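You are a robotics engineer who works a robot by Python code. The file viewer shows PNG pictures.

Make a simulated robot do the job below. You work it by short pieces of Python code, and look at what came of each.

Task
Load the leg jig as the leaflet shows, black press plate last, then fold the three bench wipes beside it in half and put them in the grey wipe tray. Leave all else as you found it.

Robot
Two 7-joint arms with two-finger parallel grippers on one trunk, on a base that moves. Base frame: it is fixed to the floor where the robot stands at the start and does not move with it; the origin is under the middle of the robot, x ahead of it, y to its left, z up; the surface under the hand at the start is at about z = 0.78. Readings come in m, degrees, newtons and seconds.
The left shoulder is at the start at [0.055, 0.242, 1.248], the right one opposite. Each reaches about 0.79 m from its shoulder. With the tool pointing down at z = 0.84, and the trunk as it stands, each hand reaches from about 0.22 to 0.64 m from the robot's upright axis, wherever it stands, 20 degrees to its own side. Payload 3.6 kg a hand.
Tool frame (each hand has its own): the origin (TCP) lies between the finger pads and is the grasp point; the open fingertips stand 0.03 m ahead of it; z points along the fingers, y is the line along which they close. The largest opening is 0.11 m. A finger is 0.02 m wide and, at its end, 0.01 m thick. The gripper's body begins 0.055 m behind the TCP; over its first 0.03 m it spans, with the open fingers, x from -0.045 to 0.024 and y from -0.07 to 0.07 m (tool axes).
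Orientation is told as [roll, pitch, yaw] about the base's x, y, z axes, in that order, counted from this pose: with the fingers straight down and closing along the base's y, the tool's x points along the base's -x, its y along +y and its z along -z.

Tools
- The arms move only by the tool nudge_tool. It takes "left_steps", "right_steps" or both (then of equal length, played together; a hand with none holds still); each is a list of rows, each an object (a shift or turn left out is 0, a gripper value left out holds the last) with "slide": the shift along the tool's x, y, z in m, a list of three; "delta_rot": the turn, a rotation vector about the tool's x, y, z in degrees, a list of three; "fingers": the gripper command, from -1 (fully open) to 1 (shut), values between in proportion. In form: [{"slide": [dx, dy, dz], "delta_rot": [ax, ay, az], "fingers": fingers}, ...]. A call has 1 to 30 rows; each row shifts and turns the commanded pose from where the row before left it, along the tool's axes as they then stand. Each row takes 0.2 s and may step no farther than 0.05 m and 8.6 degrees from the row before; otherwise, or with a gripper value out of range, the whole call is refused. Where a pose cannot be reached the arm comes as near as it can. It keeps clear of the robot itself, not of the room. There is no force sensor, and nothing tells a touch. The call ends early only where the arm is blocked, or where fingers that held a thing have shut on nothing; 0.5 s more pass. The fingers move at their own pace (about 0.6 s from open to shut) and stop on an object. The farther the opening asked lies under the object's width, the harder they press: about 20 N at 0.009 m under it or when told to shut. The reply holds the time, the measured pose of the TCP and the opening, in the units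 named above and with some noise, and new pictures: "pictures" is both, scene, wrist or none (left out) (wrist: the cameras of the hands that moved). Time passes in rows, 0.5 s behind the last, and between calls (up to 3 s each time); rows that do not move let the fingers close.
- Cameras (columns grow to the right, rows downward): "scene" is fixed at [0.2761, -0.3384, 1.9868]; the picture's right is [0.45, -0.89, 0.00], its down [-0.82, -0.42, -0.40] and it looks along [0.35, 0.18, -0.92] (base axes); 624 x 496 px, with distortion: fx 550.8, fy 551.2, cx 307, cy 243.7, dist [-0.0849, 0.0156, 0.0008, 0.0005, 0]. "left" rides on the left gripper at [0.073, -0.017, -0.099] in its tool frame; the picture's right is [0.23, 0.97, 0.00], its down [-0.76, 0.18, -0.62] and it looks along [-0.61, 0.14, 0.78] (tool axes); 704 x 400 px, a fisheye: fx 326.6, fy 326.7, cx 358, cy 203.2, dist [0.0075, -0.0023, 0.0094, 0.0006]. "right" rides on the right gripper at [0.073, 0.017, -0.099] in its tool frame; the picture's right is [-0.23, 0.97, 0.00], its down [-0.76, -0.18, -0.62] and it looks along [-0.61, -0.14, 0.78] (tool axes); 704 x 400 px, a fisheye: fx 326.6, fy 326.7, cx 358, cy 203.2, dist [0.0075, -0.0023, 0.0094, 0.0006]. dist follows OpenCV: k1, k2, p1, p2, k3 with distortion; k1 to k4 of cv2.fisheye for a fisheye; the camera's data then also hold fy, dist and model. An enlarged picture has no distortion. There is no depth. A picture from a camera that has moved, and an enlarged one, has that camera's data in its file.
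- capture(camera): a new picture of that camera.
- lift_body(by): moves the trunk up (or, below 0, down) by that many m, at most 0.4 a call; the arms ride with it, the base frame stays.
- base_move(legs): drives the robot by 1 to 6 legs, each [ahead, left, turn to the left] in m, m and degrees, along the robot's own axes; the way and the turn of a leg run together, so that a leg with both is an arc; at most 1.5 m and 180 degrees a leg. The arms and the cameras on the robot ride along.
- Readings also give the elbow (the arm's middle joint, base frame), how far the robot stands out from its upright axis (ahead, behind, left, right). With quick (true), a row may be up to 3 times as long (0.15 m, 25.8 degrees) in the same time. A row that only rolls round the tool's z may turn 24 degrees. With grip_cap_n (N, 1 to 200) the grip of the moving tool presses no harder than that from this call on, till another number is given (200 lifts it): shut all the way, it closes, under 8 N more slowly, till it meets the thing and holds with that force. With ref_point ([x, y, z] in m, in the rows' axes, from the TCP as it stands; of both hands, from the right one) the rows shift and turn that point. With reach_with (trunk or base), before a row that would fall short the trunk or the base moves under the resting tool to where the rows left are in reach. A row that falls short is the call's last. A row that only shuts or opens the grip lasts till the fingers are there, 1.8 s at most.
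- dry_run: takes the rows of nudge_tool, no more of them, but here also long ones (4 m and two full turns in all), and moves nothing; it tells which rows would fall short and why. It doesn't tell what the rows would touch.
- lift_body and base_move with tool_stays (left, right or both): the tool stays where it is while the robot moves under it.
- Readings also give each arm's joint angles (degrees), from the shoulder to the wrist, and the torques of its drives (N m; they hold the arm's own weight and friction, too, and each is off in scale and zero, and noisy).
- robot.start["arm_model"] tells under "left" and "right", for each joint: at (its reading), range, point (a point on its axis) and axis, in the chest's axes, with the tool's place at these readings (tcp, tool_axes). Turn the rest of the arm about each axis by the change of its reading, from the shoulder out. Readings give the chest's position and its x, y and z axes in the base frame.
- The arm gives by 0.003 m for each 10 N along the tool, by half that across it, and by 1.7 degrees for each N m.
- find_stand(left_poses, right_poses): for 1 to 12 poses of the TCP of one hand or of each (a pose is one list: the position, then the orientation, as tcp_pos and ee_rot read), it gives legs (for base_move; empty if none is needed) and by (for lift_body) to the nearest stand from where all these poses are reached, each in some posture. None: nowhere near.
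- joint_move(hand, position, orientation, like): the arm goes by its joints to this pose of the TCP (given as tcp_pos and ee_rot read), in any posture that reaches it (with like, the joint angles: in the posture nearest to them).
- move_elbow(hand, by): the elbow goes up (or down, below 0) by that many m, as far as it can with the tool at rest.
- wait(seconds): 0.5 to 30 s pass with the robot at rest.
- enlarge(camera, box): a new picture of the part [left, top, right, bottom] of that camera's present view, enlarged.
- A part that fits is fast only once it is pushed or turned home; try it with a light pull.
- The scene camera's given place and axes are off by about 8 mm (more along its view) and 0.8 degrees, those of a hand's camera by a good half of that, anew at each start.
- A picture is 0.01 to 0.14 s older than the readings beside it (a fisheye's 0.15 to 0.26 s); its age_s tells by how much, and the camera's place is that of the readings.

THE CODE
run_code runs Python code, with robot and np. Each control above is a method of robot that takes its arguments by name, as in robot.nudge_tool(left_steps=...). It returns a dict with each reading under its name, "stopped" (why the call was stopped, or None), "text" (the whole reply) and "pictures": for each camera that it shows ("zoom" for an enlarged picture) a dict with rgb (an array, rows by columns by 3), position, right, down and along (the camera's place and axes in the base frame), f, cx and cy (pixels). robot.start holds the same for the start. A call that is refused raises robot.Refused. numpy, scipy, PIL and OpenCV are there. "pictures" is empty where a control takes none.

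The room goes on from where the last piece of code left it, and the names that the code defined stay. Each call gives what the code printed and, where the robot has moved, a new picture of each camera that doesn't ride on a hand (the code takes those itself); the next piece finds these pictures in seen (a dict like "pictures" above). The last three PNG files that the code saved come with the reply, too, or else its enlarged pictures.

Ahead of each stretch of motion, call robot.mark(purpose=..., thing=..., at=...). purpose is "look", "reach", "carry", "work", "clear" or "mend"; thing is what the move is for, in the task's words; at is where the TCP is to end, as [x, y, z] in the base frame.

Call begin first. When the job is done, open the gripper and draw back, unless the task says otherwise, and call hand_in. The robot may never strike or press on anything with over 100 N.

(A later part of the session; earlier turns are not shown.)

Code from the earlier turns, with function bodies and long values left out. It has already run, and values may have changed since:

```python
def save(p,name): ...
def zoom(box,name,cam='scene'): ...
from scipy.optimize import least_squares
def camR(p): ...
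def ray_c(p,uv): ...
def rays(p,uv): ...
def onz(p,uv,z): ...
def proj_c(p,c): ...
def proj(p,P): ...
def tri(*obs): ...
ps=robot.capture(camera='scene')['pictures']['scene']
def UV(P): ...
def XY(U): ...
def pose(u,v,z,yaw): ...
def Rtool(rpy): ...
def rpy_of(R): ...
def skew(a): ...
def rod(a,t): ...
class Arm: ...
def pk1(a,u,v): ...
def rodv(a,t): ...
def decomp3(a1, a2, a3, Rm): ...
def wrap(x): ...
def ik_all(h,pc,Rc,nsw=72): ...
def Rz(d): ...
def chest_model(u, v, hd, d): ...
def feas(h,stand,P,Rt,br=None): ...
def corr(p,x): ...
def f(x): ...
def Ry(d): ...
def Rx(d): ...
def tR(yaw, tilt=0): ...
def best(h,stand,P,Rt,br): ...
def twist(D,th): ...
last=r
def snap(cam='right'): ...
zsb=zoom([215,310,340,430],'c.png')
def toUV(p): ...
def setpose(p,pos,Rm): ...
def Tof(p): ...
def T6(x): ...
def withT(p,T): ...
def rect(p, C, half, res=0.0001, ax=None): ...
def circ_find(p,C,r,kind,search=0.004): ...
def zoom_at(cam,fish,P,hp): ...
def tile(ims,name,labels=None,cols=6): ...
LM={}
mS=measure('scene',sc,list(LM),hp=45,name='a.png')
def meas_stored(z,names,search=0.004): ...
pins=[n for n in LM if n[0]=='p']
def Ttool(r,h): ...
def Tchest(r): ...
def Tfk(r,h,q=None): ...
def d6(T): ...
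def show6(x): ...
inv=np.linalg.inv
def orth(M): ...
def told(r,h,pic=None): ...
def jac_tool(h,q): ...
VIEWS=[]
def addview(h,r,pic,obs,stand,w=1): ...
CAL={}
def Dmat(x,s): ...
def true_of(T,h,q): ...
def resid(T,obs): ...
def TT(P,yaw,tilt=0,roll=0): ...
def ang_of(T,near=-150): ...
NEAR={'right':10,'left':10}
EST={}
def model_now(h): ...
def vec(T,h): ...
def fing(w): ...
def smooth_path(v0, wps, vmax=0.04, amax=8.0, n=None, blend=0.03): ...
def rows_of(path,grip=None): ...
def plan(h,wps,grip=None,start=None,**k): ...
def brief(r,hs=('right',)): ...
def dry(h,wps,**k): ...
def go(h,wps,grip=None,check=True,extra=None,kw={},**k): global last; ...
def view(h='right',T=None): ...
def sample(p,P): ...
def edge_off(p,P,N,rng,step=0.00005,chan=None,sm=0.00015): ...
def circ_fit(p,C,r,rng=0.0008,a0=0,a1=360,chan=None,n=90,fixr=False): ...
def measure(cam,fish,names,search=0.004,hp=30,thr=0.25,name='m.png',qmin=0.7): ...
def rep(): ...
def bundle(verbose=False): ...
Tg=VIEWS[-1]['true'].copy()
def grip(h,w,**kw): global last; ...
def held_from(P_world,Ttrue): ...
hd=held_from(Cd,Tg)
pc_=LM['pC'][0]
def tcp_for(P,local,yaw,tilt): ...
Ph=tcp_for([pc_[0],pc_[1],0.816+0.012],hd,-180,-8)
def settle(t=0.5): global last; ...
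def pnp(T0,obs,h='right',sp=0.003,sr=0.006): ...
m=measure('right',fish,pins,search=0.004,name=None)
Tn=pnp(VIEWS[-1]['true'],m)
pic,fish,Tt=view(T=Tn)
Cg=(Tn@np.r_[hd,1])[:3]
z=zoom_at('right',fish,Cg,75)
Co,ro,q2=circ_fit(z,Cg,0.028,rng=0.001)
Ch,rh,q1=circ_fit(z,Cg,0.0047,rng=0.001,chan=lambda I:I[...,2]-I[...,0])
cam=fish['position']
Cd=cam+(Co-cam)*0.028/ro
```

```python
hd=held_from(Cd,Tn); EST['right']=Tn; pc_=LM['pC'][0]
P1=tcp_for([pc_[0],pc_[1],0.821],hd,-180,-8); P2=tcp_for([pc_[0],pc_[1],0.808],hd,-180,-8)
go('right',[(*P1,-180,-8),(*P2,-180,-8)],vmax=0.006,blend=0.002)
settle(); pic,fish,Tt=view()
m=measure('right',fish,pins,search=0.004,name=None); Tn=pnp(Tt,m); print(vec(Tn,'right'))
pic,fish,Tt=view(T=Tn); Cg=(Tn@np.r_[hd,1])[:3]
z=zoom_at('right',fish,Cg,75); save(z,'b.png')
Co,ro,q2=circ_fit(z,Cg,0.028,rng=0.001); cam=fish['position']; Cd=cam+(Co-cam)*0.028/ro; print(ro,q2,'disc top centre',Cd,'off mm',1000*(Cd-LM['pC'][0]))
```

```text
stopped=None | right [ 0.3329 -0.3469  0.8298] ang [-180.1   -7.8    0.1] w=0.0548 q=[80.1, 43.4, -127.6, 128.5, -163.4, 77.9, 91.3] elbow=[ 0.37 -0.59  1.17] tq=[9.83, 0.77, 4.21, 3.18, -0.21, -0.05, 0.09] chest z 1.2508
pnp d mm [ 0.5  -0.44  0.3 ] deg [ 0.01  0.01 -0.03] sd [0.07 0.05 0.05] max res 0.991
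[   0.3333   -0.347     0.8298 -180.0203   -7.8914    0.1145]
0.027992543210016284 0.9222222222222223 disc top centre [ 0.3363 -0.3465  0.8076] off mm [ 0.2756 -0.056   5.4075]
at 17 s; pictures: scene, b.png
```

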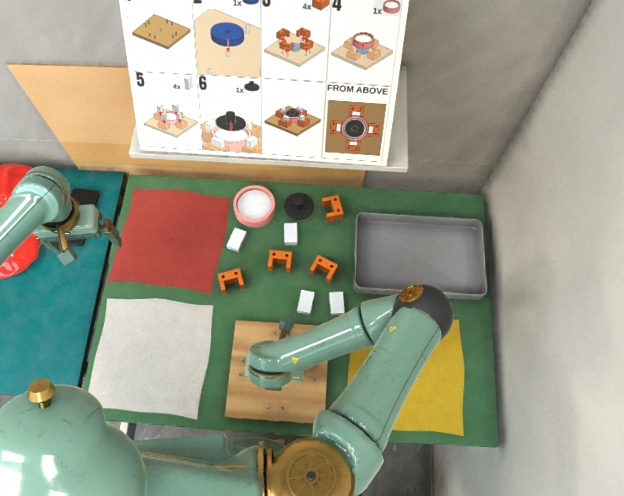

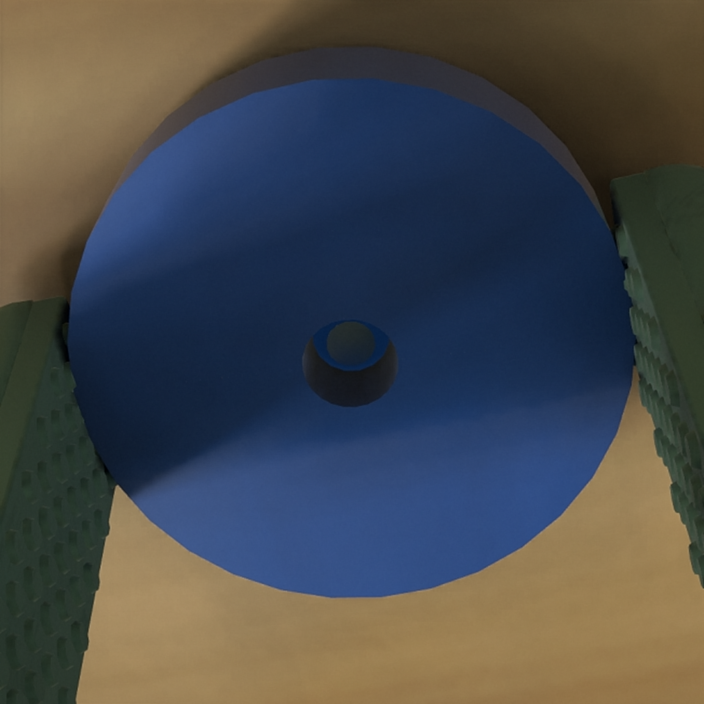

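```python
EST['right']=Tn; v=vec(Tn,'right')
robot.mark(purpose='work',thing='blue disc',at=[float(x) for x in XY(v[:3]-[0,0,0.007])])
go('right',[(v[0]-0.0002,v[1],v[2]-0.007,*v[3:])],vmax=0.004)
settle(); brief(last); pic,fish,Tt=view()
m=measure('right',fish,pins,search=0.004,name='a.png'); Tn=pnp(Tt,m); print(vec(Tn,'right'))
pic,fish,Tt=view(T=Tn); Cg=(Tn@np.r_[hd,1])[:3]
z=zoom_at('right',fish,Cg,75); save(z,'b.png')
Co,ro,q2=circ_fit(z,Cg,0.028,rng=0.0015); cam=fish['position']; Cd=cam+(Co-cam)*0.028/ro; print(ro,q2,'disc top centre',Cd,'off mm',1000*(Cd-LM['pC'][0]))
```

```text
stopped=None | right [ 0.3326 -0.3467  0.827 ] ang [-180.1   -7.8   -0. ] w=0.0548 q=[81.4, 42.4, -129.6, 128.2, -163.1, 76.3, 93.2] elbow=[ 0.37 -0.58  1.17] tq=[8.29, -0.12, 3.01, 0.97, -0.19, -0.45, 0.06] chest z 1.2496
stopped=None | right [ 0.3326 -0.3467  0.827 ] ang [-180.1   -7.8   -0. ] w=0.0548 q=[81.4, 42.4, -129.6, 128.2, -163.1, 76.4, 93.3] elbow=[ 0.37 -0.58  1.17] tq=[8.73, 0.63, 3.21, 1.42, -0.33, -0.49, 0.04] chest z 1.2496
pnp d mm [ 0.34 -0.4   0.2 ] deg [-0.01  0.02 -0.05] sd [0.07 0.05 0.05] max res 0.038
[   0.3331   -0.3471    0.8268 -180.0598   -7.9299    0.062 ]
0.028011588894549334 0.9 disc top centre [ 0.3361 -0.3465  0.8047] off mm [ 0.0664 -0.0957  2.5154]
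at 18 s; pictures: scene, a.png, b.png
```

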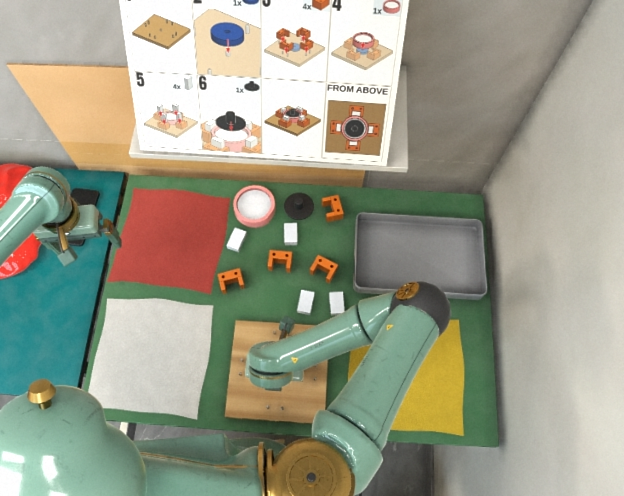

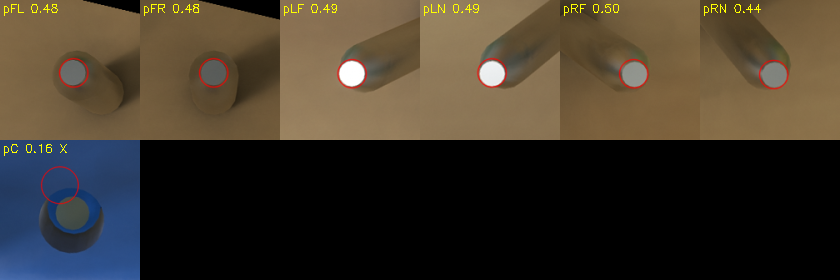

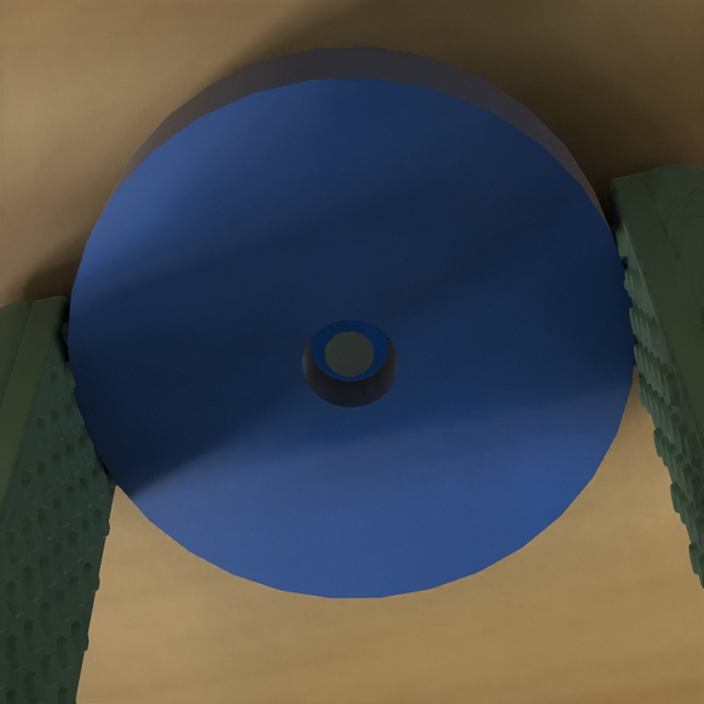

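```python
pic,fish,Tt=view(T=Tn)
def scn(): return withT(toUV(ps),CAL['Tsc'])
def line_fit(p,A,B,rng=0.002,n=40,chan=None):
    A=np.array(A,float);B=np.array(B,float); t=(B-A)/np.linalg.norm(B-A); N=np.cross([0,0,1],t); s=np.linspace(0,1,n); P=A+s[:,None]*(B-A)
    o,g,ok=edge_off(p,P,np.tile(N,(n,1)),rng,chan=chan); ok&=g>0.3*np.percentile(g,70)
    r=least_squares(lambda x:(x[0]*(1-s[ok])+x[1]*s[ok]-o[ok])/0.0001,[np.median(o[ok])]*2,loss='cauchy',x_scale=0.001)
    return A+r.x[0]*N,B+r.x[1]*N,float((np.abs(r.fun)<2).sum()/n)
zsb_=withT(zsb,CAL['Tsc']); c=LM['pC'][0]
zl_=zoom_at('right',fish,np.array([0.36,c[1]+0.105,0.793]),70); zr_=zoom_at('right',fish,np.array([0.36,c[1]-0.105,0.793]),70)
for zz in (0.790,0.793):
    for nm,z_,sg in (('L',zl_,1),('R',zr_,-1)):
        a=line_fit(z_,[0.34,c[1]+sg*0.105,zz],[0.39,c[1]+sg*0.105,zz],0.004); b=line_fit(zsb_,[0.34,c[1]+sg*0.105,zz],[0.39,c[1]+sg*0.105,zz],0.004)
        print(zz,nm,(a[0][1]+a[1][1])/2-c[1],a[2],(b[0][1]+b[1][1])/2-c[1],b[2])
```

```text
0.79 L 0.10724874390331224 1.0 0.10538622902865655 1.0
0.79 R -0.10663243509679093 1.0 -0.10484244112100943 0.925
0.793 L 0.10474013276883665 1.0 0.10495725517029969 0.975
0.793 R -0.1047583906791596 1.0 -0.10475637905097362 0.95
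at 18 s; pictures: 229_zoom.png, 230_zoom.png
```

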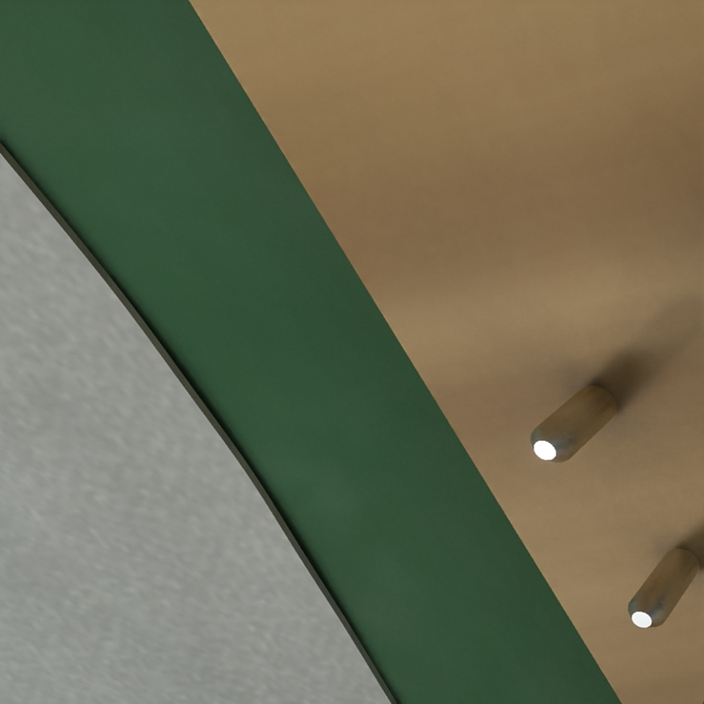

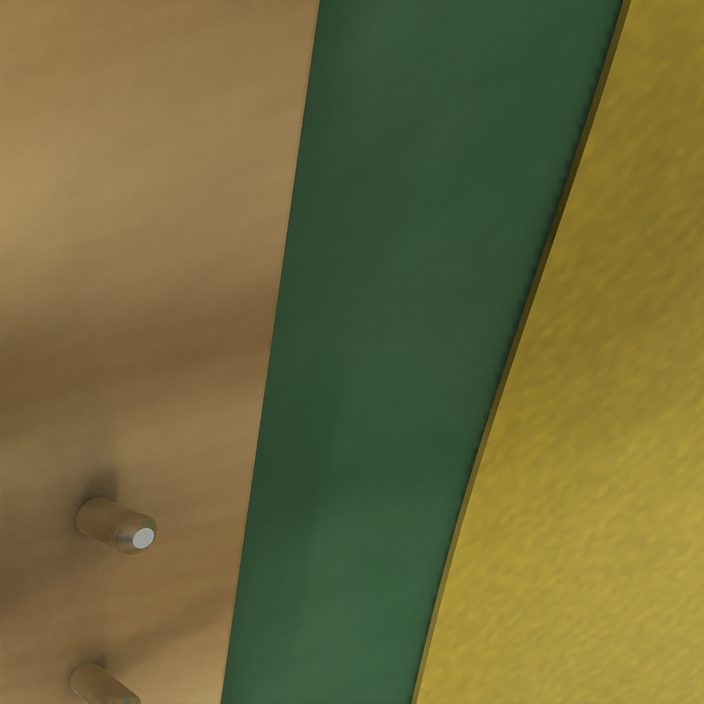

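```python
ZB=0.7928
def release(h,w,up=0.0,n=2):
    # open while taking the press off; returns rows
    T=EST.get(h,model_now(h)); s=T[:3,:3].T@[0,0,up/n]
    return [{'slide':[float(x) for x in s],'fingers':fing(w)} for i in range(n)]
def go2(h,pre,wps,grip=None,check=True,**k):
    global last
    rows,path=plan(h,wps,grip,**k); rows=pre+rows
    if check:
        t=robot.dry_run(**{h+'_steps':rows})['text']
        if 'short' in t: print('DRY:',t); raise RuntimeError('would fall short')
    last=robot.nudge_tool(**{h+'_steps':rows},pictures='none'); NEAR[h]=path[-1][3]; EST.pop(h,None); brief(last,(h,))
    if last['stopped']: print(last['text'][:600])
def blk_pose(a,b):
    A,B=LM[a][0],LM[b][0]; ey=(A-B)/np.linalg.norm(A-B); return (A+B)/2,np.degrees(np.arctan2(-ey[0],ey[1]))
def opn(psi): return Rz(psi)@[-1,0,0]
cb,psi=blk_pose('b2hL','b2hR'); G=cb+0.003*opn(psi)+[0,0,0.008]; print(cb,psi)
EST['right']=Tn; v=vec(Tn,'right')
robot.mark(purpose='clear',thing='blue disc',at=[float(x) for x in XY(v[:3]+[0,0,0.04])])
go2('right',release('right',0.076,0.0035),[(v[0],v[1],v[2]+0.035,*v[3:])],vmax=0.025)
robot.mark(purpose='reach',thing='orange block for the far pins',at=[float(x) for x in XY(G)])
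go('right',[(0.42,-0.34,0.885,-180,-4),(G[0],G[1],0.87,psi-180,0)],blend=0.06)
settle(); pic,fish,Tt=view(); save(pic,'a.png')
mS_disc=mS.pop('disch'); LM['disc_old']=LM.pop('disch')
for v_ in VIEWS:
    if 'disch' in v_['obs']: v_['obs']['disc_old']=v_['obs'].pop('disch')
mS['disc_old']=mS_disc
holes=['b1hL','b1hR','b2hL','b2hR','b3hL','b3hR','b4hF','b4hN']
m=measure('right',fish,holes,search=0.004,name='b.png'); print(resid(Tof(fish),m))
```

```text
[ 0.598  -0.3288  0.8087] -1.7681974913135439
stopped=None | right [ 0.3319 -0.3468  0.8617] ang [-180.1   -7.8   -0. ] w=0.0758 q=[86.7, 44.0, -129.5, 133.8, -160.4, 79.4, 92.3] elbow=[ 0.37 -0.59  1.19] tq=[9.57, -0.34, 4.32, 2.43, -0.05, -0.05, 0.0] chest z 1.2499
stopped=None | right [ 0.5959 -0.328   0.872 ] ang [-181.9   -0.3   -0.1] w=0.0758 q=[88.4, 28.4, -115.1, 69.0, -105.6, 71.4, 32.9] elbow=[ 0.41 -0.51  1.2 ] tq=[16.93, -0.13, 5.93, -1.31, 0.05, -0.07, 0.02] chest z 1.2499
{'b2hL': [-0.71, -0.7], 'b2hR': [-0.85, -0.62], 'b3hL': [-0.92, -0.61], 'b3hR': [-0.95, -0.69]}
at 23 s; pictures: scene, a.png, b.png
```

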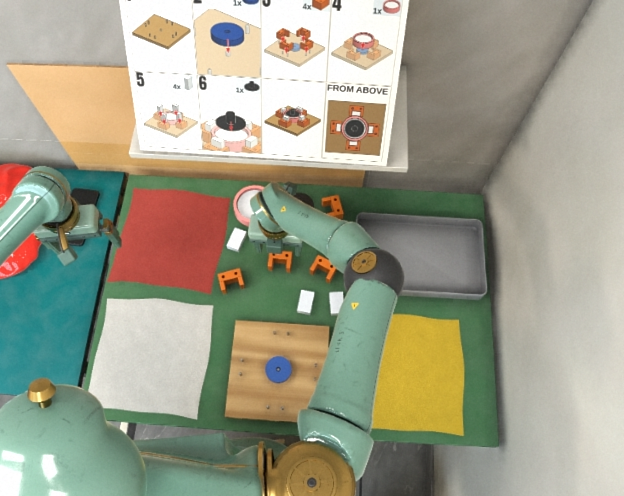

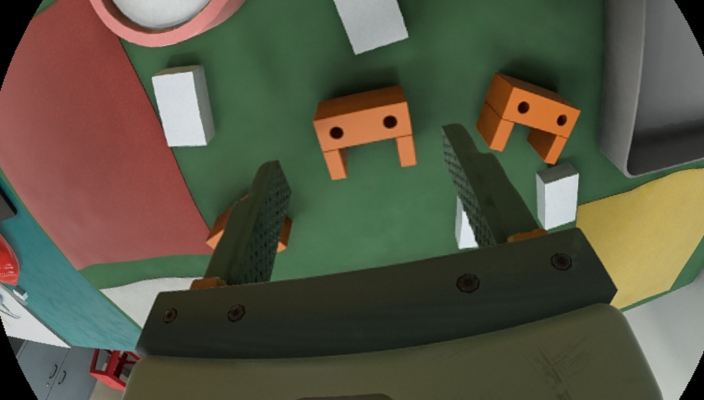

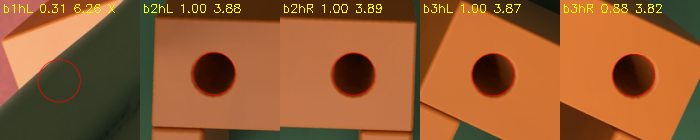

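```python
addview('right',last,pic,m,1); bundle(); rep()
Tn=VIEWS[-1]['true']; pic,fish,Tt=view(T=Tn)
cb,psi=blk_pose('b2hL','b2hR'); ex=-opn(psi); ey=np.cross([0,0,1],ex)
z=zoom_at('right',fish,cb,70)
a=line_fit(z,cb+0.01*ex-0.02*ey,cb+0.01*ex+0.02*ey,0.002); print('top back edge',((a[0]+a[1])/2-cb)@ex,a[2])
for hh in (0.028,0.030):
    a=line_fit(z,cb+0.01*ex-0.02*ey-[0,0,hh],cb+0.01*ex+0.02*ey-[0,0,hh],0.002); print(hh,'bottom back edge',((a[0]+a[1])/2-cb)@ex,a[2])
print(cb,LM['pFL'][0])
G=cb+0.003*opn(psi)+[0,0,0.008]; EST['right']=Tn
robot.mark(purpose='reach',thing='orange block for the far pins',at=[float(x) for x in XY(G)])
go('right',[(*G,psi-180,0)],vmax=0.02)
grip('right',0.036)
settle(); pic,fish,Tt=view(); save(pic,'a.png')
z=zoom_at('right',fish,cb,85); save(z,'b.png')
```

```text
Xr mm [-2.68 -1.02 -2.48] deg [0.3  0.32 0.06] q [ 0.    0.15 -0.14 -0.03  0.23 -0.08 -0.07] D [0.0008 0.001  0.0045] B [-0.0001 -0.0006  0.002   0.0039  0.0036]
e mm [ 0.48 -0.27 -0.  ] deg [ 0.03  0.01 -0.02] true [ 0.5967 -0.3284  0.872 ] {'b2hL': [0.02, -0.01], 'b2hR': [-0.02, 0.01], 'b3hL': [-0.01, 0.02], 'b3hR': [0.0, -0.01]}
top back edge 0.009695065026881762 1.0
0.028 bottom back edge 0.010600000000000062 1.0
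0.03 bottom back edge 0.009942045270446797 1.0
[ 0.5982 -0.3292  0.8088] [ 0.4162 -0.3314  0.8092]
stopped=None | right [ 0.5954 -0.3296  0.8169] ang [-181.9   -0.2   -0.1] w=0.0758 q=[81.0, 24.7, -114.3, 60.0, -105.0, 66.7, 30.7] elbow=[ 0.4  -0.49  1.16] tq=[17.49, 0.31, 5.4, -1.46, 0.02, -0.17, 0.01] chest z 1.25
stopped=None | right [ 0.5948 -0.3296  0.8172] ang [-181.9   -0.1   -0.1] w=0.0516 q=[81.0, 24.8, -114.3, 60.3, -105.1, 66.7, 30.8] elbow=[ 0.4  -0.49  1.16] tq=[17.61, 0.84, 5.16, -0.8, -0.02, -0.2, 0.03] chest z 1.2499
at 25 s; pictures: scene, a.png, b.png
```

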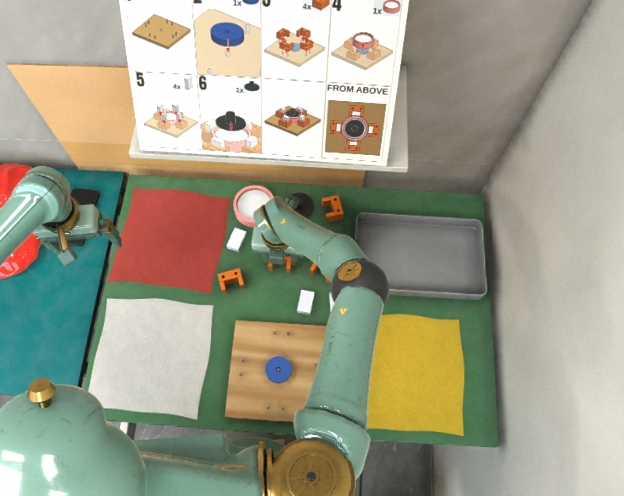

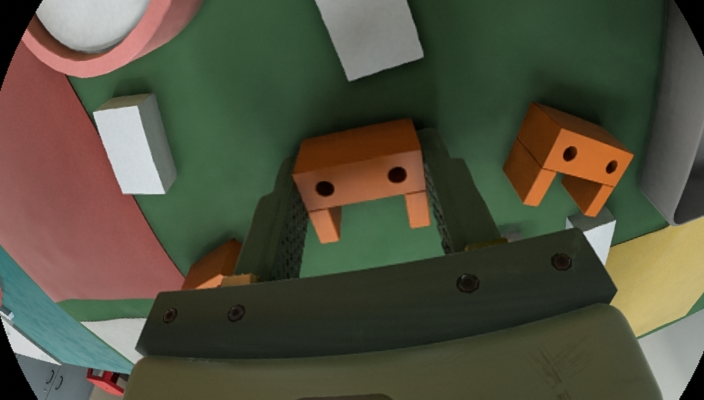

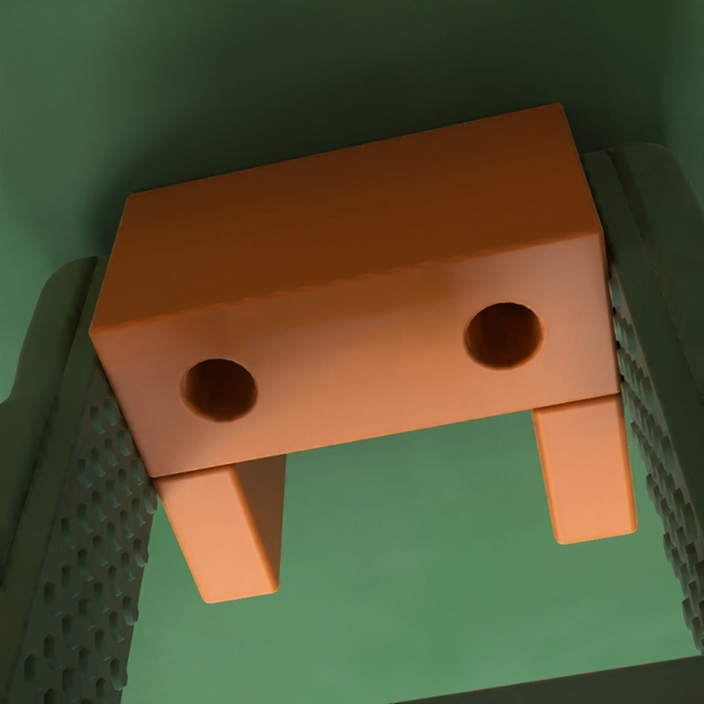

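```python
def retire(n):
    k=n+'_old'; k='x'+k; LM[k]=LM.pop(n)
    if n in mS: mS[k]=mS.pop(n)
    for v_ in VIEWS:
        if n in v_['obs']: v_['obs'][k]=v_['obs'].pop(n)
def held_block(Tn,Hb,back=True,name='c.png'):
    # Hb: block frame in the tool frame (origin between the holes on top, x to the back wall, z up)
    pic,fish,_=view(T=Tn); Tb=Tn@Hb; z=zoom_at('right',fish,(Tb@[-0.005,0,-0.005,1])[:3],85)
    zb=withT(z,inv(Tb)@Tof(z)); cam=zb['position']; Cs=[]
    for sg in (1,-1):
        Pc,s,v=circ_find(zb,[0,sg*0.015,0],0.0039,'hole',0.004); Pc,rr,ql=circ_fit(zb,Pc,0.0039,chan=lambda I:I.max(-1)); Cs.append(Pc); print(' hole r %.2f q %.2f'%(rr*1000,ql),end='')
    k=0.030/np.linalg.norm(Cs[0]-Cs[1]); Cs=[cam+(c-cam)*k for c in Cs]; ey=(Cs[0]-Cs[1])/0.03
    D=np.eye(4); D[:3,:3]=Rz(np.degrees(np.arctan2(-ey[0],ey[1]))); D[:3,3]=(Cs[0]+Cs[1])/2; Hb=Hb@D; print(' d',show6(d6(D)))
    zb=withT(z,inv(Tn@Hb)@Tof(z))
    if back: a=line_fit(zb,[0.01,-0.02,-0.03],[0.01,0.02,-0.03],0.0015); print(' bottom edge',a[0][0],a[1][0],a[2])
    else: a=line_fit(zb,[-0.01,-0.01,-0.03],[-0.01,0.01,-0.03],0.0015); print(' bottom inner edge',a[0][0],a[1][0],a[2])
    if name: save(z,name)
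    return Hb
def Tblk(c,psi):
    T=np.eye(4); T[:3,:3]=Rz(psi); T[:3,3]=c; return T
Hb=inv(Tt)@Tblk(cb,psi); Hb=held_block(Tt,Hb,name=None); print(Hb)
retire('b2hL'); retire('b2hR')
def slot(name):
    a,b,p0={'F':('pFL','pFR',0),'L':('pLN','pLF',90),'R':('pRF','pRN',-90),'N':('pNR','pNL',-180)}[name]
    c,ps_=blk_pose(a,b); return np.array([c[0],c[1],ZB+0.03]),p0+wrap(ps_-p0)
def tool_for(Tobj,H,near): 
    T=Tobj@inv(H); return np.r_[T[:3,3],ang_of(T,near)]
cs,ps_=slot('F'); W=tool_for(Tblk(cs+[0,0,0.0165+0.03],ps_),Hb,-180); print(W)
v=vec(Tt,'right')
robot.mark(purpose='carry',thing='orange block onto the far pins',at=[float(x) for x in XY(W[:3]-[0,0,0.0465])])
go('right',[(v[0],v[1],0.88,*v[3:]),W],blend=0.035)
settle(); pic,fish,Tt=view(); save(pic,'a.png')
m=measure('right',fish,pins,search=0.004,name='b.png'); print(resid(Tof(fish),m))
```

```text
hole r 3.96 q 0.72 hole r 3.96 q 0.98 d mm [-0.84 -0.6  -0.33] deg [ 0.    0.   -0.02]
 bottom edge 0.010000000000000004 0.010000000000000007 1.0
[[ 1.      0.0004  0.0028  0.0027]
 [ 0.0004 -1.     -0.0023 -0.0008]
 [ 0.0028  0.0023 -1.      0.0085]
 [ 0.      0.      0.      1.    ]]
[   0.4135   -0.3472    0.8778 -179.8611   -0.1577   -0.1297]
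stopped=None | right [ 0.413  -0.3472  0.8776] ang [-180.    -0.1   -0. ] w=0.0517 q=[92.8, 45.1, -123.5, 117.9, -130.1, 70.6, 69.1] elbow=[ 0.38 -0.59  1.22] tq=[12.49, -0.17, 5.93, 1.06, 0.03, -0.2, -0.01] chest z 1.2496
{'pFL': [-0.54, -0.21], 'pFR': [-0.54, -0.26], 'pRF': [-0.55, -0.37]}
at 28 s; pictures: scene, a.png, b.png
```

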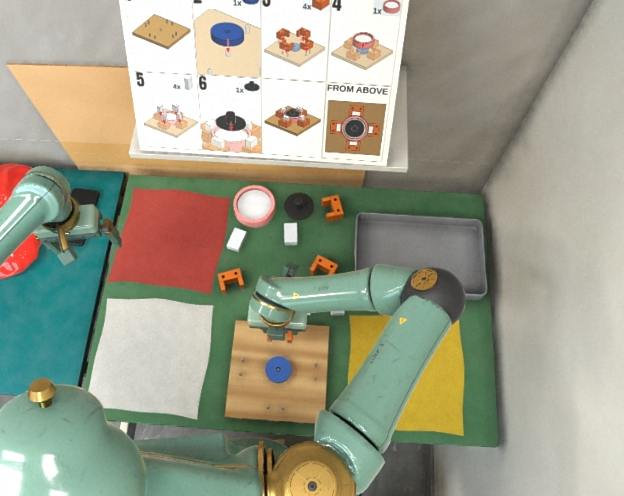

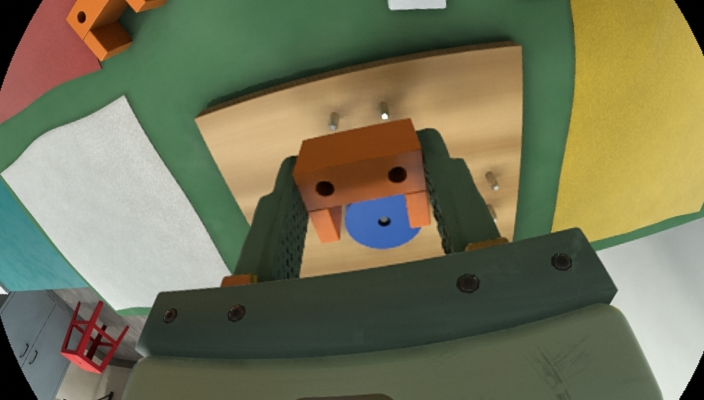

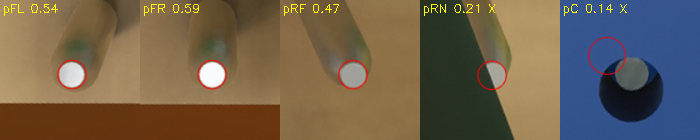

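```python
m.update(measure('right',fish,['b1hL','b1hR'],search=0.003,name=None)); print(list(m))
Tn=pnp(Tt,m,sp=0.0015,sr=0.003); Hb=held_block(Tn,Hb,name=None)
print('block now',(Tn@Hb)[:3,3],'slot',cs,ps_)
def insert_block(Tn,Hb,sl,near,top):
    cs,ps_=slot(sl); EST['right']=Tn
    W1=tool_for(Tblk(cs+[0,0,0.028],ps_),Hb,near); W2=tool_for(Tblk(cs+[0,0,top],ps_),Hb,near)
    go('right',[W1,W2],vmax=0.008,blend=0.002)
    settle(); pic,fish,Tt=view(); return pic,fish,Tt
pic,fish,Tt=insert_block(Tn,Hb,'F',-180,0.004); save(pic,'a.png')
Hb2=held_block(Tt,Hb); print('block now',(Tt@Hb2)[:3,3]-cs)
```

```text
['pFL', 'pFR', 'pRF', 'b1hL', 'b1hR']
pnp d mm [ 0.43 -0.22  0.21] deg [ 0.05 -0.03 -0.02] sd [0.16 0.14 0.08] max res 0.059
 hole r 3.96 q 0.72 hole r 3.91 q 0.86 d mm [-0.11 -0.07 -0.26] deg [0.   0.   0.03]
 bottom edge 0.009999999999999998 0.010000000000000002 1.0
block now [ 0.4163 -0.347   0.8688] slot [ 0.4163 -0.3464  0.8228] 0.1150723424004525
stopped=None | right [ 0.4133 -0.3472  0.8357] ang [-179.6    0.    -0.1] w=0.0517 q=[87.3, 42.4, -124.7, 112.2, -132.3, 65.8, 70.6] elbow=[ 0.38 -0.58  1.2 ] tq=[12.84, -0.12, 5.62, 1.47, -0.19, -0.09, 0.04] chest z 1.2501
 hole r 3.82 q 0.70 hole r 3.93 q 0.89 d mm [0.09 0.02 0.04] deg [ 0.    0.   -0.36]
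 bottom edge 0.010054456219618837 0.0098580774239423 1.0
block now [-0.0003 -0.0006  0.0042]
at 30 s; pictures: scene, a.png, c.png
```

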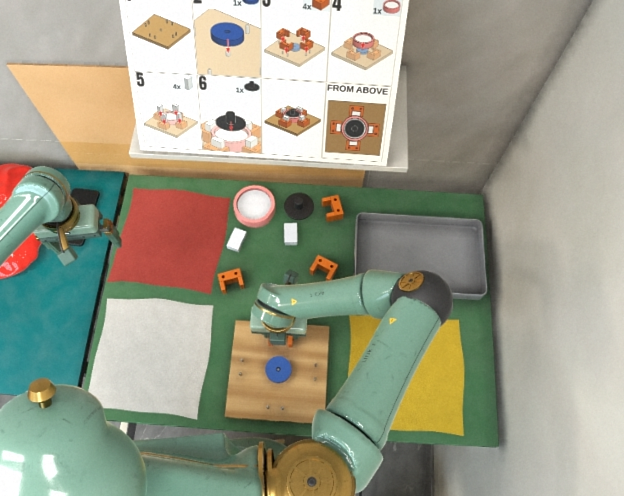

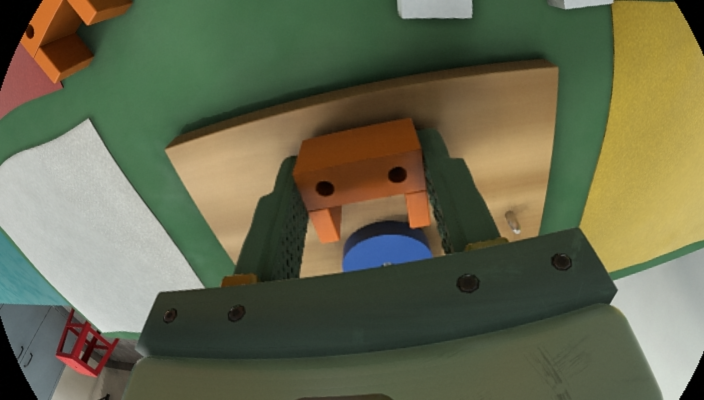

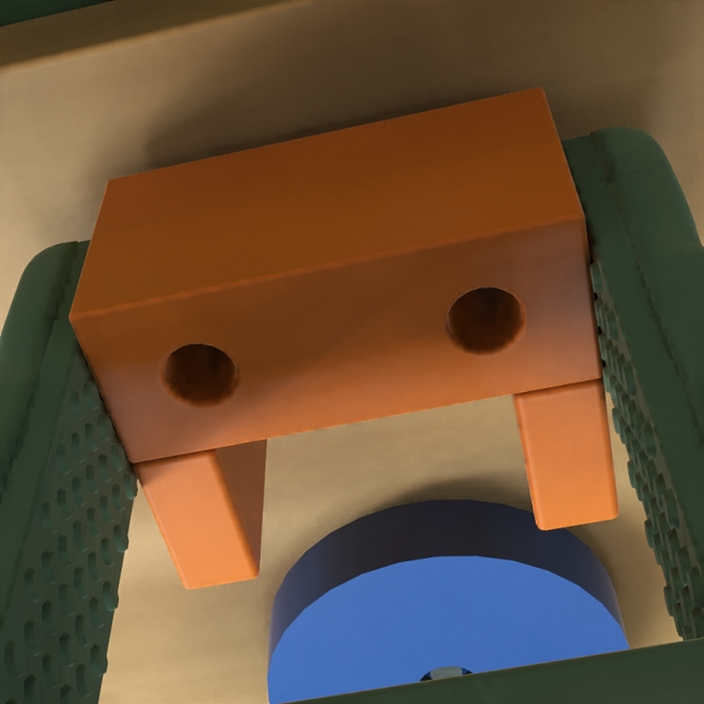

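```python
def seat(dz,thing):
    v=vec(model_now('right'),'right'); robot.mark(purpose='work',thing=thing,at=[float(x) for x in XY(v[:3]-[0,0,dz])])
    go('right',[(v[0],v[1],v[2]-dz,*v[3:])],vmax=0.004); settle(); v2=vec(model_now('right'),'right'); print('went down mm',1000*(v[2]-v2[2]),'of',1000*dz, last['right_joint torques'])
seat(0.0065,'orange block onto the far pins')
print('block now',(model_now('right')@Hb)[:3,3]-cs)
def leave(w,up,thing,relief=0.002):
    v=vec(model_now('right'),'right'); robot.mark(purpose='clear',thing=thing,at=[float(x) for x in XY(v[:3]+[0,0,up])])
    go2('right',release('right',w,relief),[(v[0],v[1],v[2]+up,*v[3:])],vmax=0.025)
```

```text
stopped=None | right [ 0.4131 -0.3472  0.8319] ang [-179.5   -0.1   -0.1] w=0.0517 q=[86.7, 42.2, -124.7, 111.6, -132.8, 65.4, 70.8] elbow=[ 0.38 -0.58  1.19] tq=[9.9, 0.34, 4.13, 1.08, 0.01, -0.4, 0.06] chest z 1.2502
went down mm 4.10079893514903 of 6.5 [10.79, 0.04, 4.03, 1.37, 0.07, -0.25, 0.04]
block now [-0.0006  0.0001  0.0003]
at 32 s; pictures: scene
```

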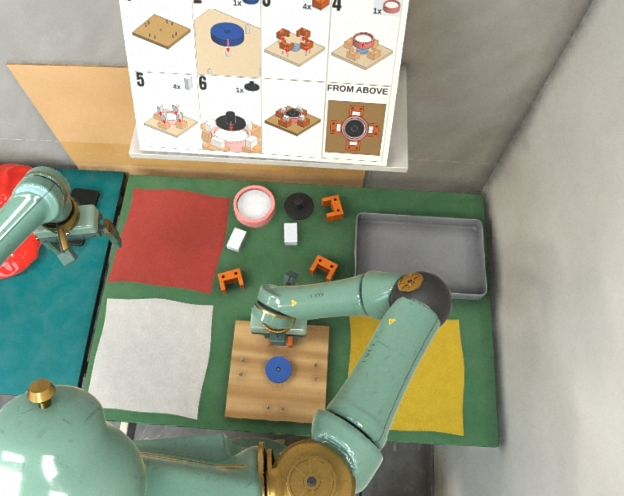

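```python
leave(0.076,0.032,'orange block on the far pins')
def hover_block(a,b,yaw_off,thing,via=[],zh=0.87,psi0=0):
    cb,psi=blk_pose(a,b); psi=psi0+wrap(psi-psi0); G=cb+0.003*opn(psi)+[0,0,0.008]
    robot.mark(purpose='reach',thing=thing,at=[float(x) for x in XY(G)])
    go('right',via+[(G[0],G[1],zh,psi+yaw_off,0)],blend=0.06); settle()
    pic,fish,Tt=view(); save(pic,'a.png'); hs=[n for n in LM if n[0]=='b' or n[0]=='p' or n[0]=='j']
    m=measure('right',fish,hs,search=0.004,name='b.png'); print(resid(Tof(fish),m)); return pic,fish,Tt,m
pic,fish,Tt,m=hover_block('b1hL','b1hR',-180,'orange block for the left pins',via=[(0.44,-0.32,0.878,-175,0)])
```

```text
stopped=None | right [ 0.4125 -0.3468  0.8638] ang [-179.5   -0.2    0.4] w=0.0757 q=[91.0, 43.9, -124.0, 116.2, -131.4, 69.5, 69.7] elbow=[ 0.38 -0.59  1.21] tq=[12.84, 0.25, 5.14, 0.88, -0.02, -0.09, 0.09] chest z 1.25
stopped=None | right [ 0.5388 -0.2181  0.8702] ang [-160.     0.    -0.4] w=0.0757 q=[89.1, 16.7, -117.0, 74.7, -107.8, 70.8, 29.1] elbow=[ 0.42 -0.44  1.2 ] tq=[18.18, 0.1, 5.83, -0.8, -0.12, -0.2, 0.09] chest z 1.2507
{'b1hL': [-0.4, -0.73], 'b1hR': [-0.48, -0.77], 'b3hL': [-0.64, -1.39], 'b3hR': [-0.62, -1.31]}
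at 35 s; pictures: scene, a.png, b.png
```

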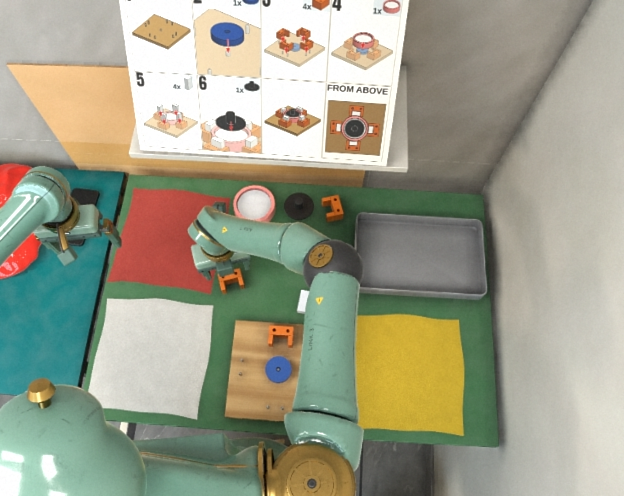

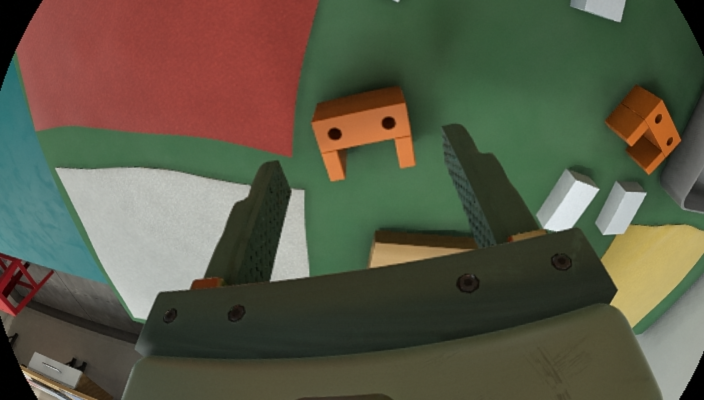

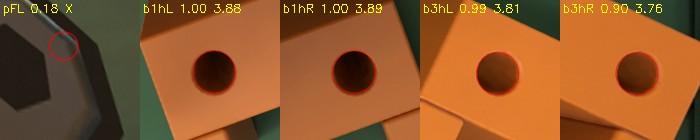

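```python
def pick_block(a,b,yaw_off,thing,pic,m,psi0=0,back=True):
    addview('right',last,pic,m,1); bundle(); rep(); Tn=VIEWS[-1]['true']
    cb,psi=blk_pose(a,b); psi=psi0+wrap(psi-psi0); G=cb+0.003*opn(psi)+[0,0,0.008]; EST['right']=Tn
    robot.mark(purpose='reach',thing=thing,at=[float(x) for x in XY(G)])
    go('right',[(*G,psi+yaw_off,0)],vmax=0.02,extra=[{'fingers':fing(0.076)}]); grip('right',0.036)
    assert abs(last['right_gripper_width']-0.0517)<0.002
    settle(); pic,fish,Tt=view(); Hb=held_block(Tt,inv(Tt)@Tblk(cb,psi),back,name=None); retire(a); retire(b); return Hb,Tt
def carry_block(Hb,sl,near,thing,via=[],gap=0.03):
    cs,ps_=slot(sl); W=tool_for(Tblk(cs+[0,0,0.0165+gap],ps_),Hb,near); v=vec(model_now('right'),'right')
    robot.mark(purpose='carry',thing=thing,at=[float(x) for x in XY(W[:3]-[0,0,0.0165+gap])])
    go('right',[(v[0],v[1],0.882,*v[3:])]+via+[W],blend=0.03)
    settle(); pic,fish,Tt=view(); save(pic,'a.png')
    hs=[n for n in LM if n[0] in 'bj' or (n[0]=='p' and n!='pC' and n not in COVERED)]
    m=measure('right',fish,hs,search=0.004,name='b.png'); print(resid(Tof(fish),m)); return pic,fish,Tt,m
COVERED={'pFL','pFR'}
Hb,Tt=pick_block('b1hL','b1hR',-180,'orange block for the left pins',pic,m)
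pic,fish,Tt,m=carry_block(Hb,'L',-90,'orange block onto the left pins')
```

```text
Xr mm [-2.69 -1.07 -2.55] deg [0.28 0.32 0.04] q [-0.01  0.17 -0.11 -0.06  0.25 -0.09 -0.1 ] D [0.0008 0.001  0.0047] B [-0.0001 -0.0007  0.002   0.004   0.0036]
e mm [ 0.46 -0.29  0.14] deg [ 0.02 -0.   -0.03] true [ 0.5398 -0.2186  0.8708] {'b1hL': [0.01, -0.0], 'b1hR': [-0.01, 0.0], 'b3hL': [-0.03, -0.05], 'b3hR': [0.02, 0.05]}
stopped=None | right [ 0.5377 -0.2191  0.8168] ang [-160.     0.1   -0. ] w=0.0757 q=[82.3, 13.5, -117.6, 66.6, -108.7, 66.8, 27.9] elbow=[ 0.41 -0.43  1.16] tq=[17.76, -0.1, 5.27, -0.47, -0.06, -0.21, 0.11] chest z 1.2507
stopped=None | right [ 0.5382 -0.2191  0.8166] ang [-160.     0.1   -0. ] w=0.0516 q=[82.2, 13.4, -117.6, 66.3, -108.7, 66.8, 27.7] elbow=[ 0.41 -0.43  1.16] tq=[17.27, -0.72, 5.3, -0.43, -0.01, -0.16, 0.07] chest z 1.2507
 hole r 3.90 q 0.93 hole r 3.93 q 0.79 d mm [-1.08 -0.16 -0.91] deg [ 0.    0.   -0.06]
 bottom edge 0.010050000000000003 0.010050000000000003 1.0
stopped=None | right [ 0.3364 -0.2689  0.877 ] ang [-89.7   0.4  -0.2] w=0.0517 q=[98.8, 22.6, -133.7, 124.4, -131.7, 63.8, 10.7] elbow=[ 0.42 -0.48  1.25] tq=[12.6, 0.5, 5.46, 1.3, 0.01, -0.21, -0.01] chest z 1.2509
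{'pLF': [0.09, -1.07], 'pLN': [0.13, -0.98], 'b3hL': [0.67, -1.62], 'b3hR': [0.72, -1.81]}
at 41 s; pictures: scene, a.png, b.png
```

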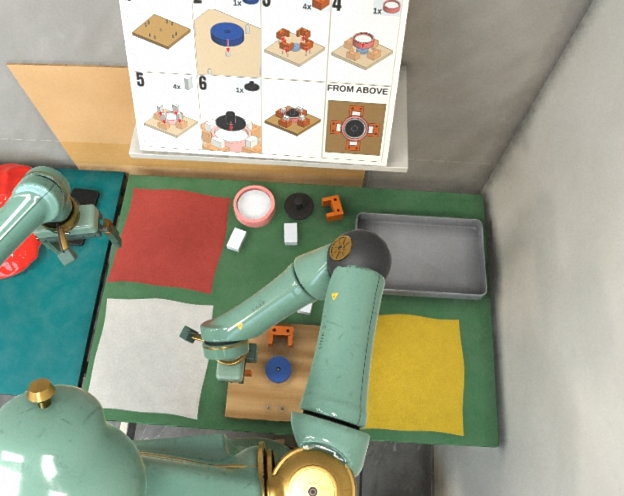

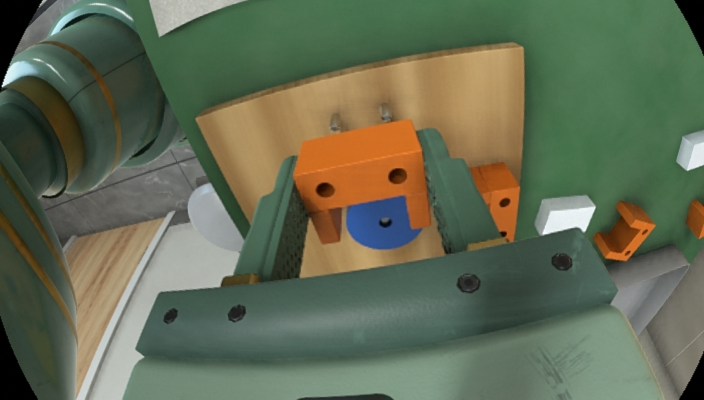

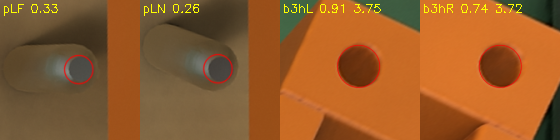

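```python
def add_placed(sl,Tc=None):
    cs,ps_=slot(sl); ey=Rz(ps_)@[0,1,0]
    for k,sg in (('a',1),('b',-1)): LM['j'+sl+k]=[cs+sg*0.015*ey,0.0039,'hole']
def scene_update(names):
    ms=measure('scene',scn(),names,hp=45,search=0.003,name='c.png'); mS.update(ms); print('scene',resid(CAL['Tsc'],ms))
    for n,d in ms.items():
        dw=CAL['Tsc'][:3,:3]@d; LM[n][0]=CAL['Tsc'][:3,3]+dw*(LM[n][0][2]-CAL['Tsc'][2,3])/dw[2]
    return ms
add_placed('F'); LM['jD']=[np.array([0.3363,-0.3465,0.8048]),0.00475,'hole']
ms=scene_update(['jFa','jFb','jD'])
m.update(measure('right',fish,['jFa','jFb','jD'],search=0.003,name='b.png')); print(list(m))
addview('right',last,pic,m,1); bundle(); rep()
Tn=pnp(VIEWS[-1]['true'],m,sp=0.0015,sr=0.003); Hb=held_block(Tn,Hb,name=None)
cs,ps_=slot('L'); print('block now',(Tn@Hb)[:3,3],'slot',cs,ps_)
zt=zoom([0,0,260,260],'a.png','right'); zt=withT(zt,Tn@CAL['X_right'])
```

```text
scene {'jFa': [0.63, -0.24], 'jFb': [0.81, -0.22], 'jD': [0.4, -0.39]}
['pLF', 'pLN', 'b3hL', 'b3hR', 'jFa', 'jD']
Xr mm [-2.69 -0.99 -2.67] deg [0.31 0.32 0.03] q [-0.04  0.22 -0.09 -0.06  0.23 -0.11 -0.11] D [0.0006 0.0011 0.0048] B [-0.0002 -0.001   0.0016  0.0041  0.0037]
e mm [0.42 0.02 0.09] deg [ 0.01  0.04 -0.01] true [ 0.3366 -0.2687  0.8771] {'pLF': [-0.04, -0.04], 'pLN': [0.02, 0.04], 'b3hL': [-0.01, 0.02], 'b3hR': [0.01, -0.03], 'jFa': [0.0, -0.0], 'jD': [0.02, -0.01]}
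pnp d mm [ 0.   -0.   -0.03] deg [-0.    0.01  0.  ] sd [0.1  0.06 0.17] max res 0.044
 hole r 3.87 q 1.00 hole r 3.88 q 1.00 d mm [ 0.57 -0.24  0.63] deg [ 0.    0.   -0.01]
 bottom edge 0.009784337438218115 0.00974206332648704 0.925
block now [ 0.3361 -0.2661  0.8693] slot [ 0.3361 -0.267   0.8228] 90.08970496074738
at 41 s; pictures: c.png, b.png, a.png
```

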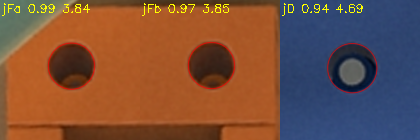

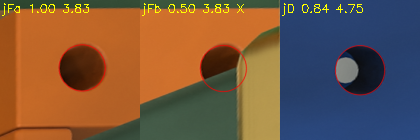

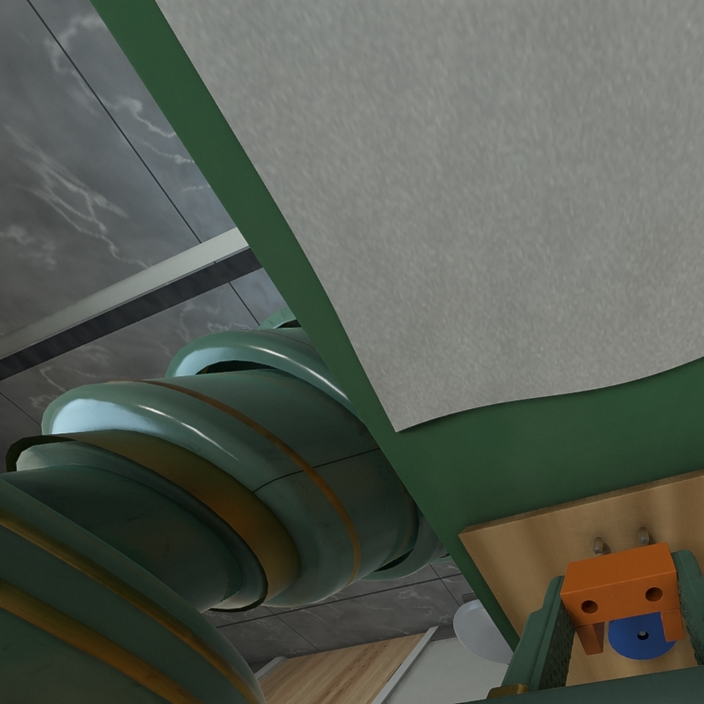

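```python
print('foot',onz(zt,[(240,228),(0,338),(262,268),(0,378)],0.0),onz(zt,[(240,228),(0,338),(248,249),(0,358)],0.03))
pic,fish,Tt=insert_block(Tn,Hb,'L',-90,0.004); save(pic,'a.png')
Hb2=held_block(Tt,Hb); off=(Tt@Hb2)[:3,3]-cs; print('block now',off)
if off[2]<0.0055:
    seat(off[2]+0.002,'orange block onto the left pins'); print('block now',(model_now('right')@Hb2)[:3,3]-cs)
```

```text
foot [[-0.3546  0.2353  0.    ]
 [-1.0897  0.2341  0.    ]
 [-0.3627  0.1818  0.    ]
 [-1.2034  0.1834  0.    ]] [[-0.3329  0.2222  0.03  ]
 [-1.0454  0.221   0.03  ]
 [-0.3441  0.1973  0.03  ]
 [-1.0988  0.1972  0.03  ]]
stopped=None | right [ 0.3367 -0.2696  0.8344] ang [-89.8   0.4   0.2] w=0.0517 q=[90.9, 22.6, -133.4, 118.9, -137.7, 64.1, 10.2] elbow=[ 0.41 -0.48  1.21] tq=[12.55, -0.12, 5.3, 2.04, -0.07, -0.02, 0.12] chest z 1.2505
 hole r 3.84 q 0.98 hole r 3.84 q 1.00 d mm [ 0.   -0.04  0.  ] deg [0.   0.   0.05]
 bottom edge 0.009745697987756395 0.009773060567099952 1.0
block now [ 0.0001 -0.0005  0.004 ]
stopped=None | right [ 0.3365 -0.2705  0.831 ] ang [-89.8   0.3   0.2] w=0.0517 q=[90.4, 22.6, -133.5, 118.3, -138.0, 63.8, 10.1] elbow=[ 0.41 -0.48  1.2 ] tq=[10.99, -0.72, 4.08, 1.03, -0.03, -0.36, -0.02] chest z 1.2507
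went down mm 3.8036541655023237 of 6.04480834902754 [11.17, -0.41, 3.94, 1.17, -0.22, -0.39, 0.08]
block now [-0.0001 -0.0007  0.0003]
at 45 s; pictures: scene, a.png, c.png
```

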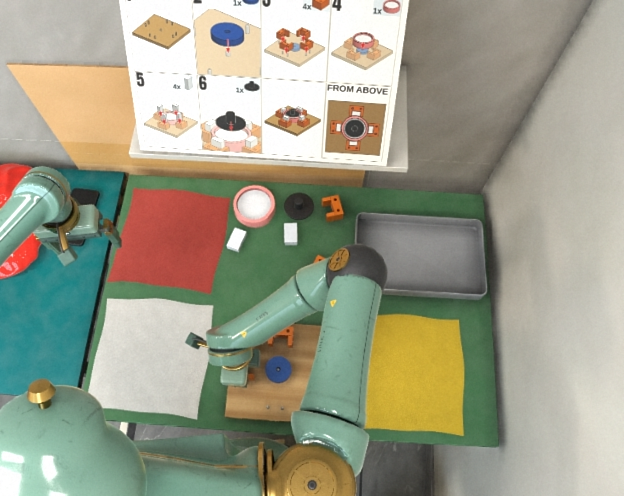

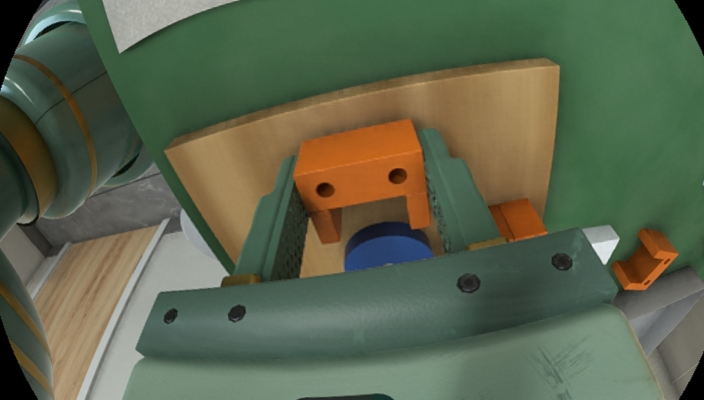

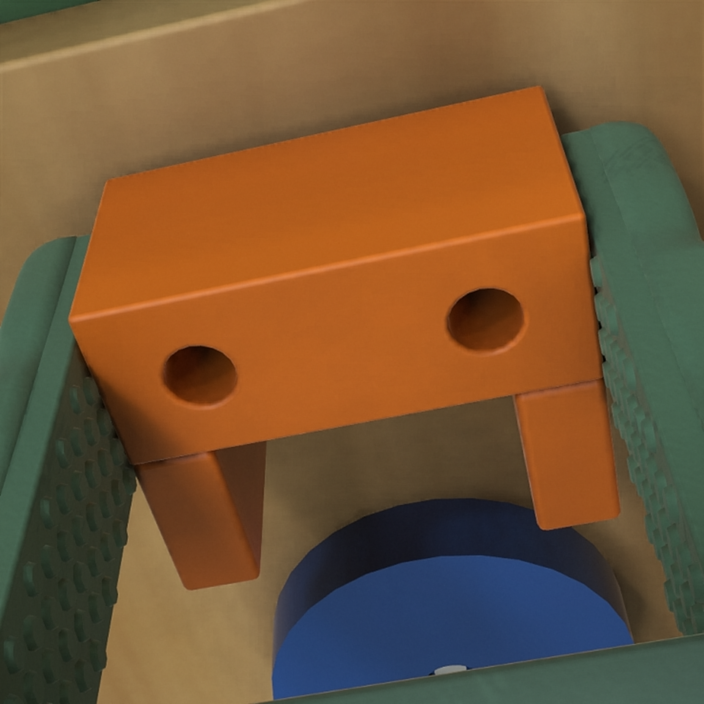

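```python
ax=UV([0.0952,-0.1791,0])[:2]
for nm,uv in [('hipL',(42,420)),('ringL',(6,460)),('waistL',(25,476)),('hipR',(300,607)),('ringR',(235,612)),('waistR',(205,607)),('chestR',(262,700)),('chestR2',(235,650)),('baseL',(166,372))]:
    d=rays(zt,uv)[0]; o=zt['position']; t=-((o[:2]-ax)@d[:2])/(d[:2]@d[:2]); P=o+t*d; print(nm,P,np.hypot(*(P[:2]-ax)))
print('table edge',onz(zt,[(90,0),(300,325),(512,650)],0.7788), ax)
cb,psi=blk_pose('b4hF','b4hN'); print(cb,psi)
```

```text
hipL [ 0.0296 -0.1331  0.7776] 0.07018342622386499
ringL [ 0.0241 -0.1483  0.8017] 0.05431449482462045
waistL [ 0.022  -0.1559  0.8014] 0.04644462135566298
hipR [ 0.0381 -0.2786  0.7669] 0.07935062896740386
ringR [ 0.0287 -0.2589  0.7966] 0.057997467457881514
waistR [ 0.0247 -0.2476  0.8037] 0.04613043340206083
chestR [ 0.0586 -0.3076  0.849 ] 0.11341676385343799
chestR2 [ 0.0376 -0.2777  0.8221] 0.07834772209437862
baseL [ 0.0402 -0.1118  0.7061] 0.09320908285869901
table edge [[ 0.2073 -0.0586  0.7788]
 [ 0.207  -0.1346  0.7788]
 [ 0.2082 -0.3616  0.7788]] [ 0.0169 -0.2021]
[ 0.7363 -0.454   0.8089] -73.11204885233929
at 45 s; pictures: none, as the robot has not moved
```

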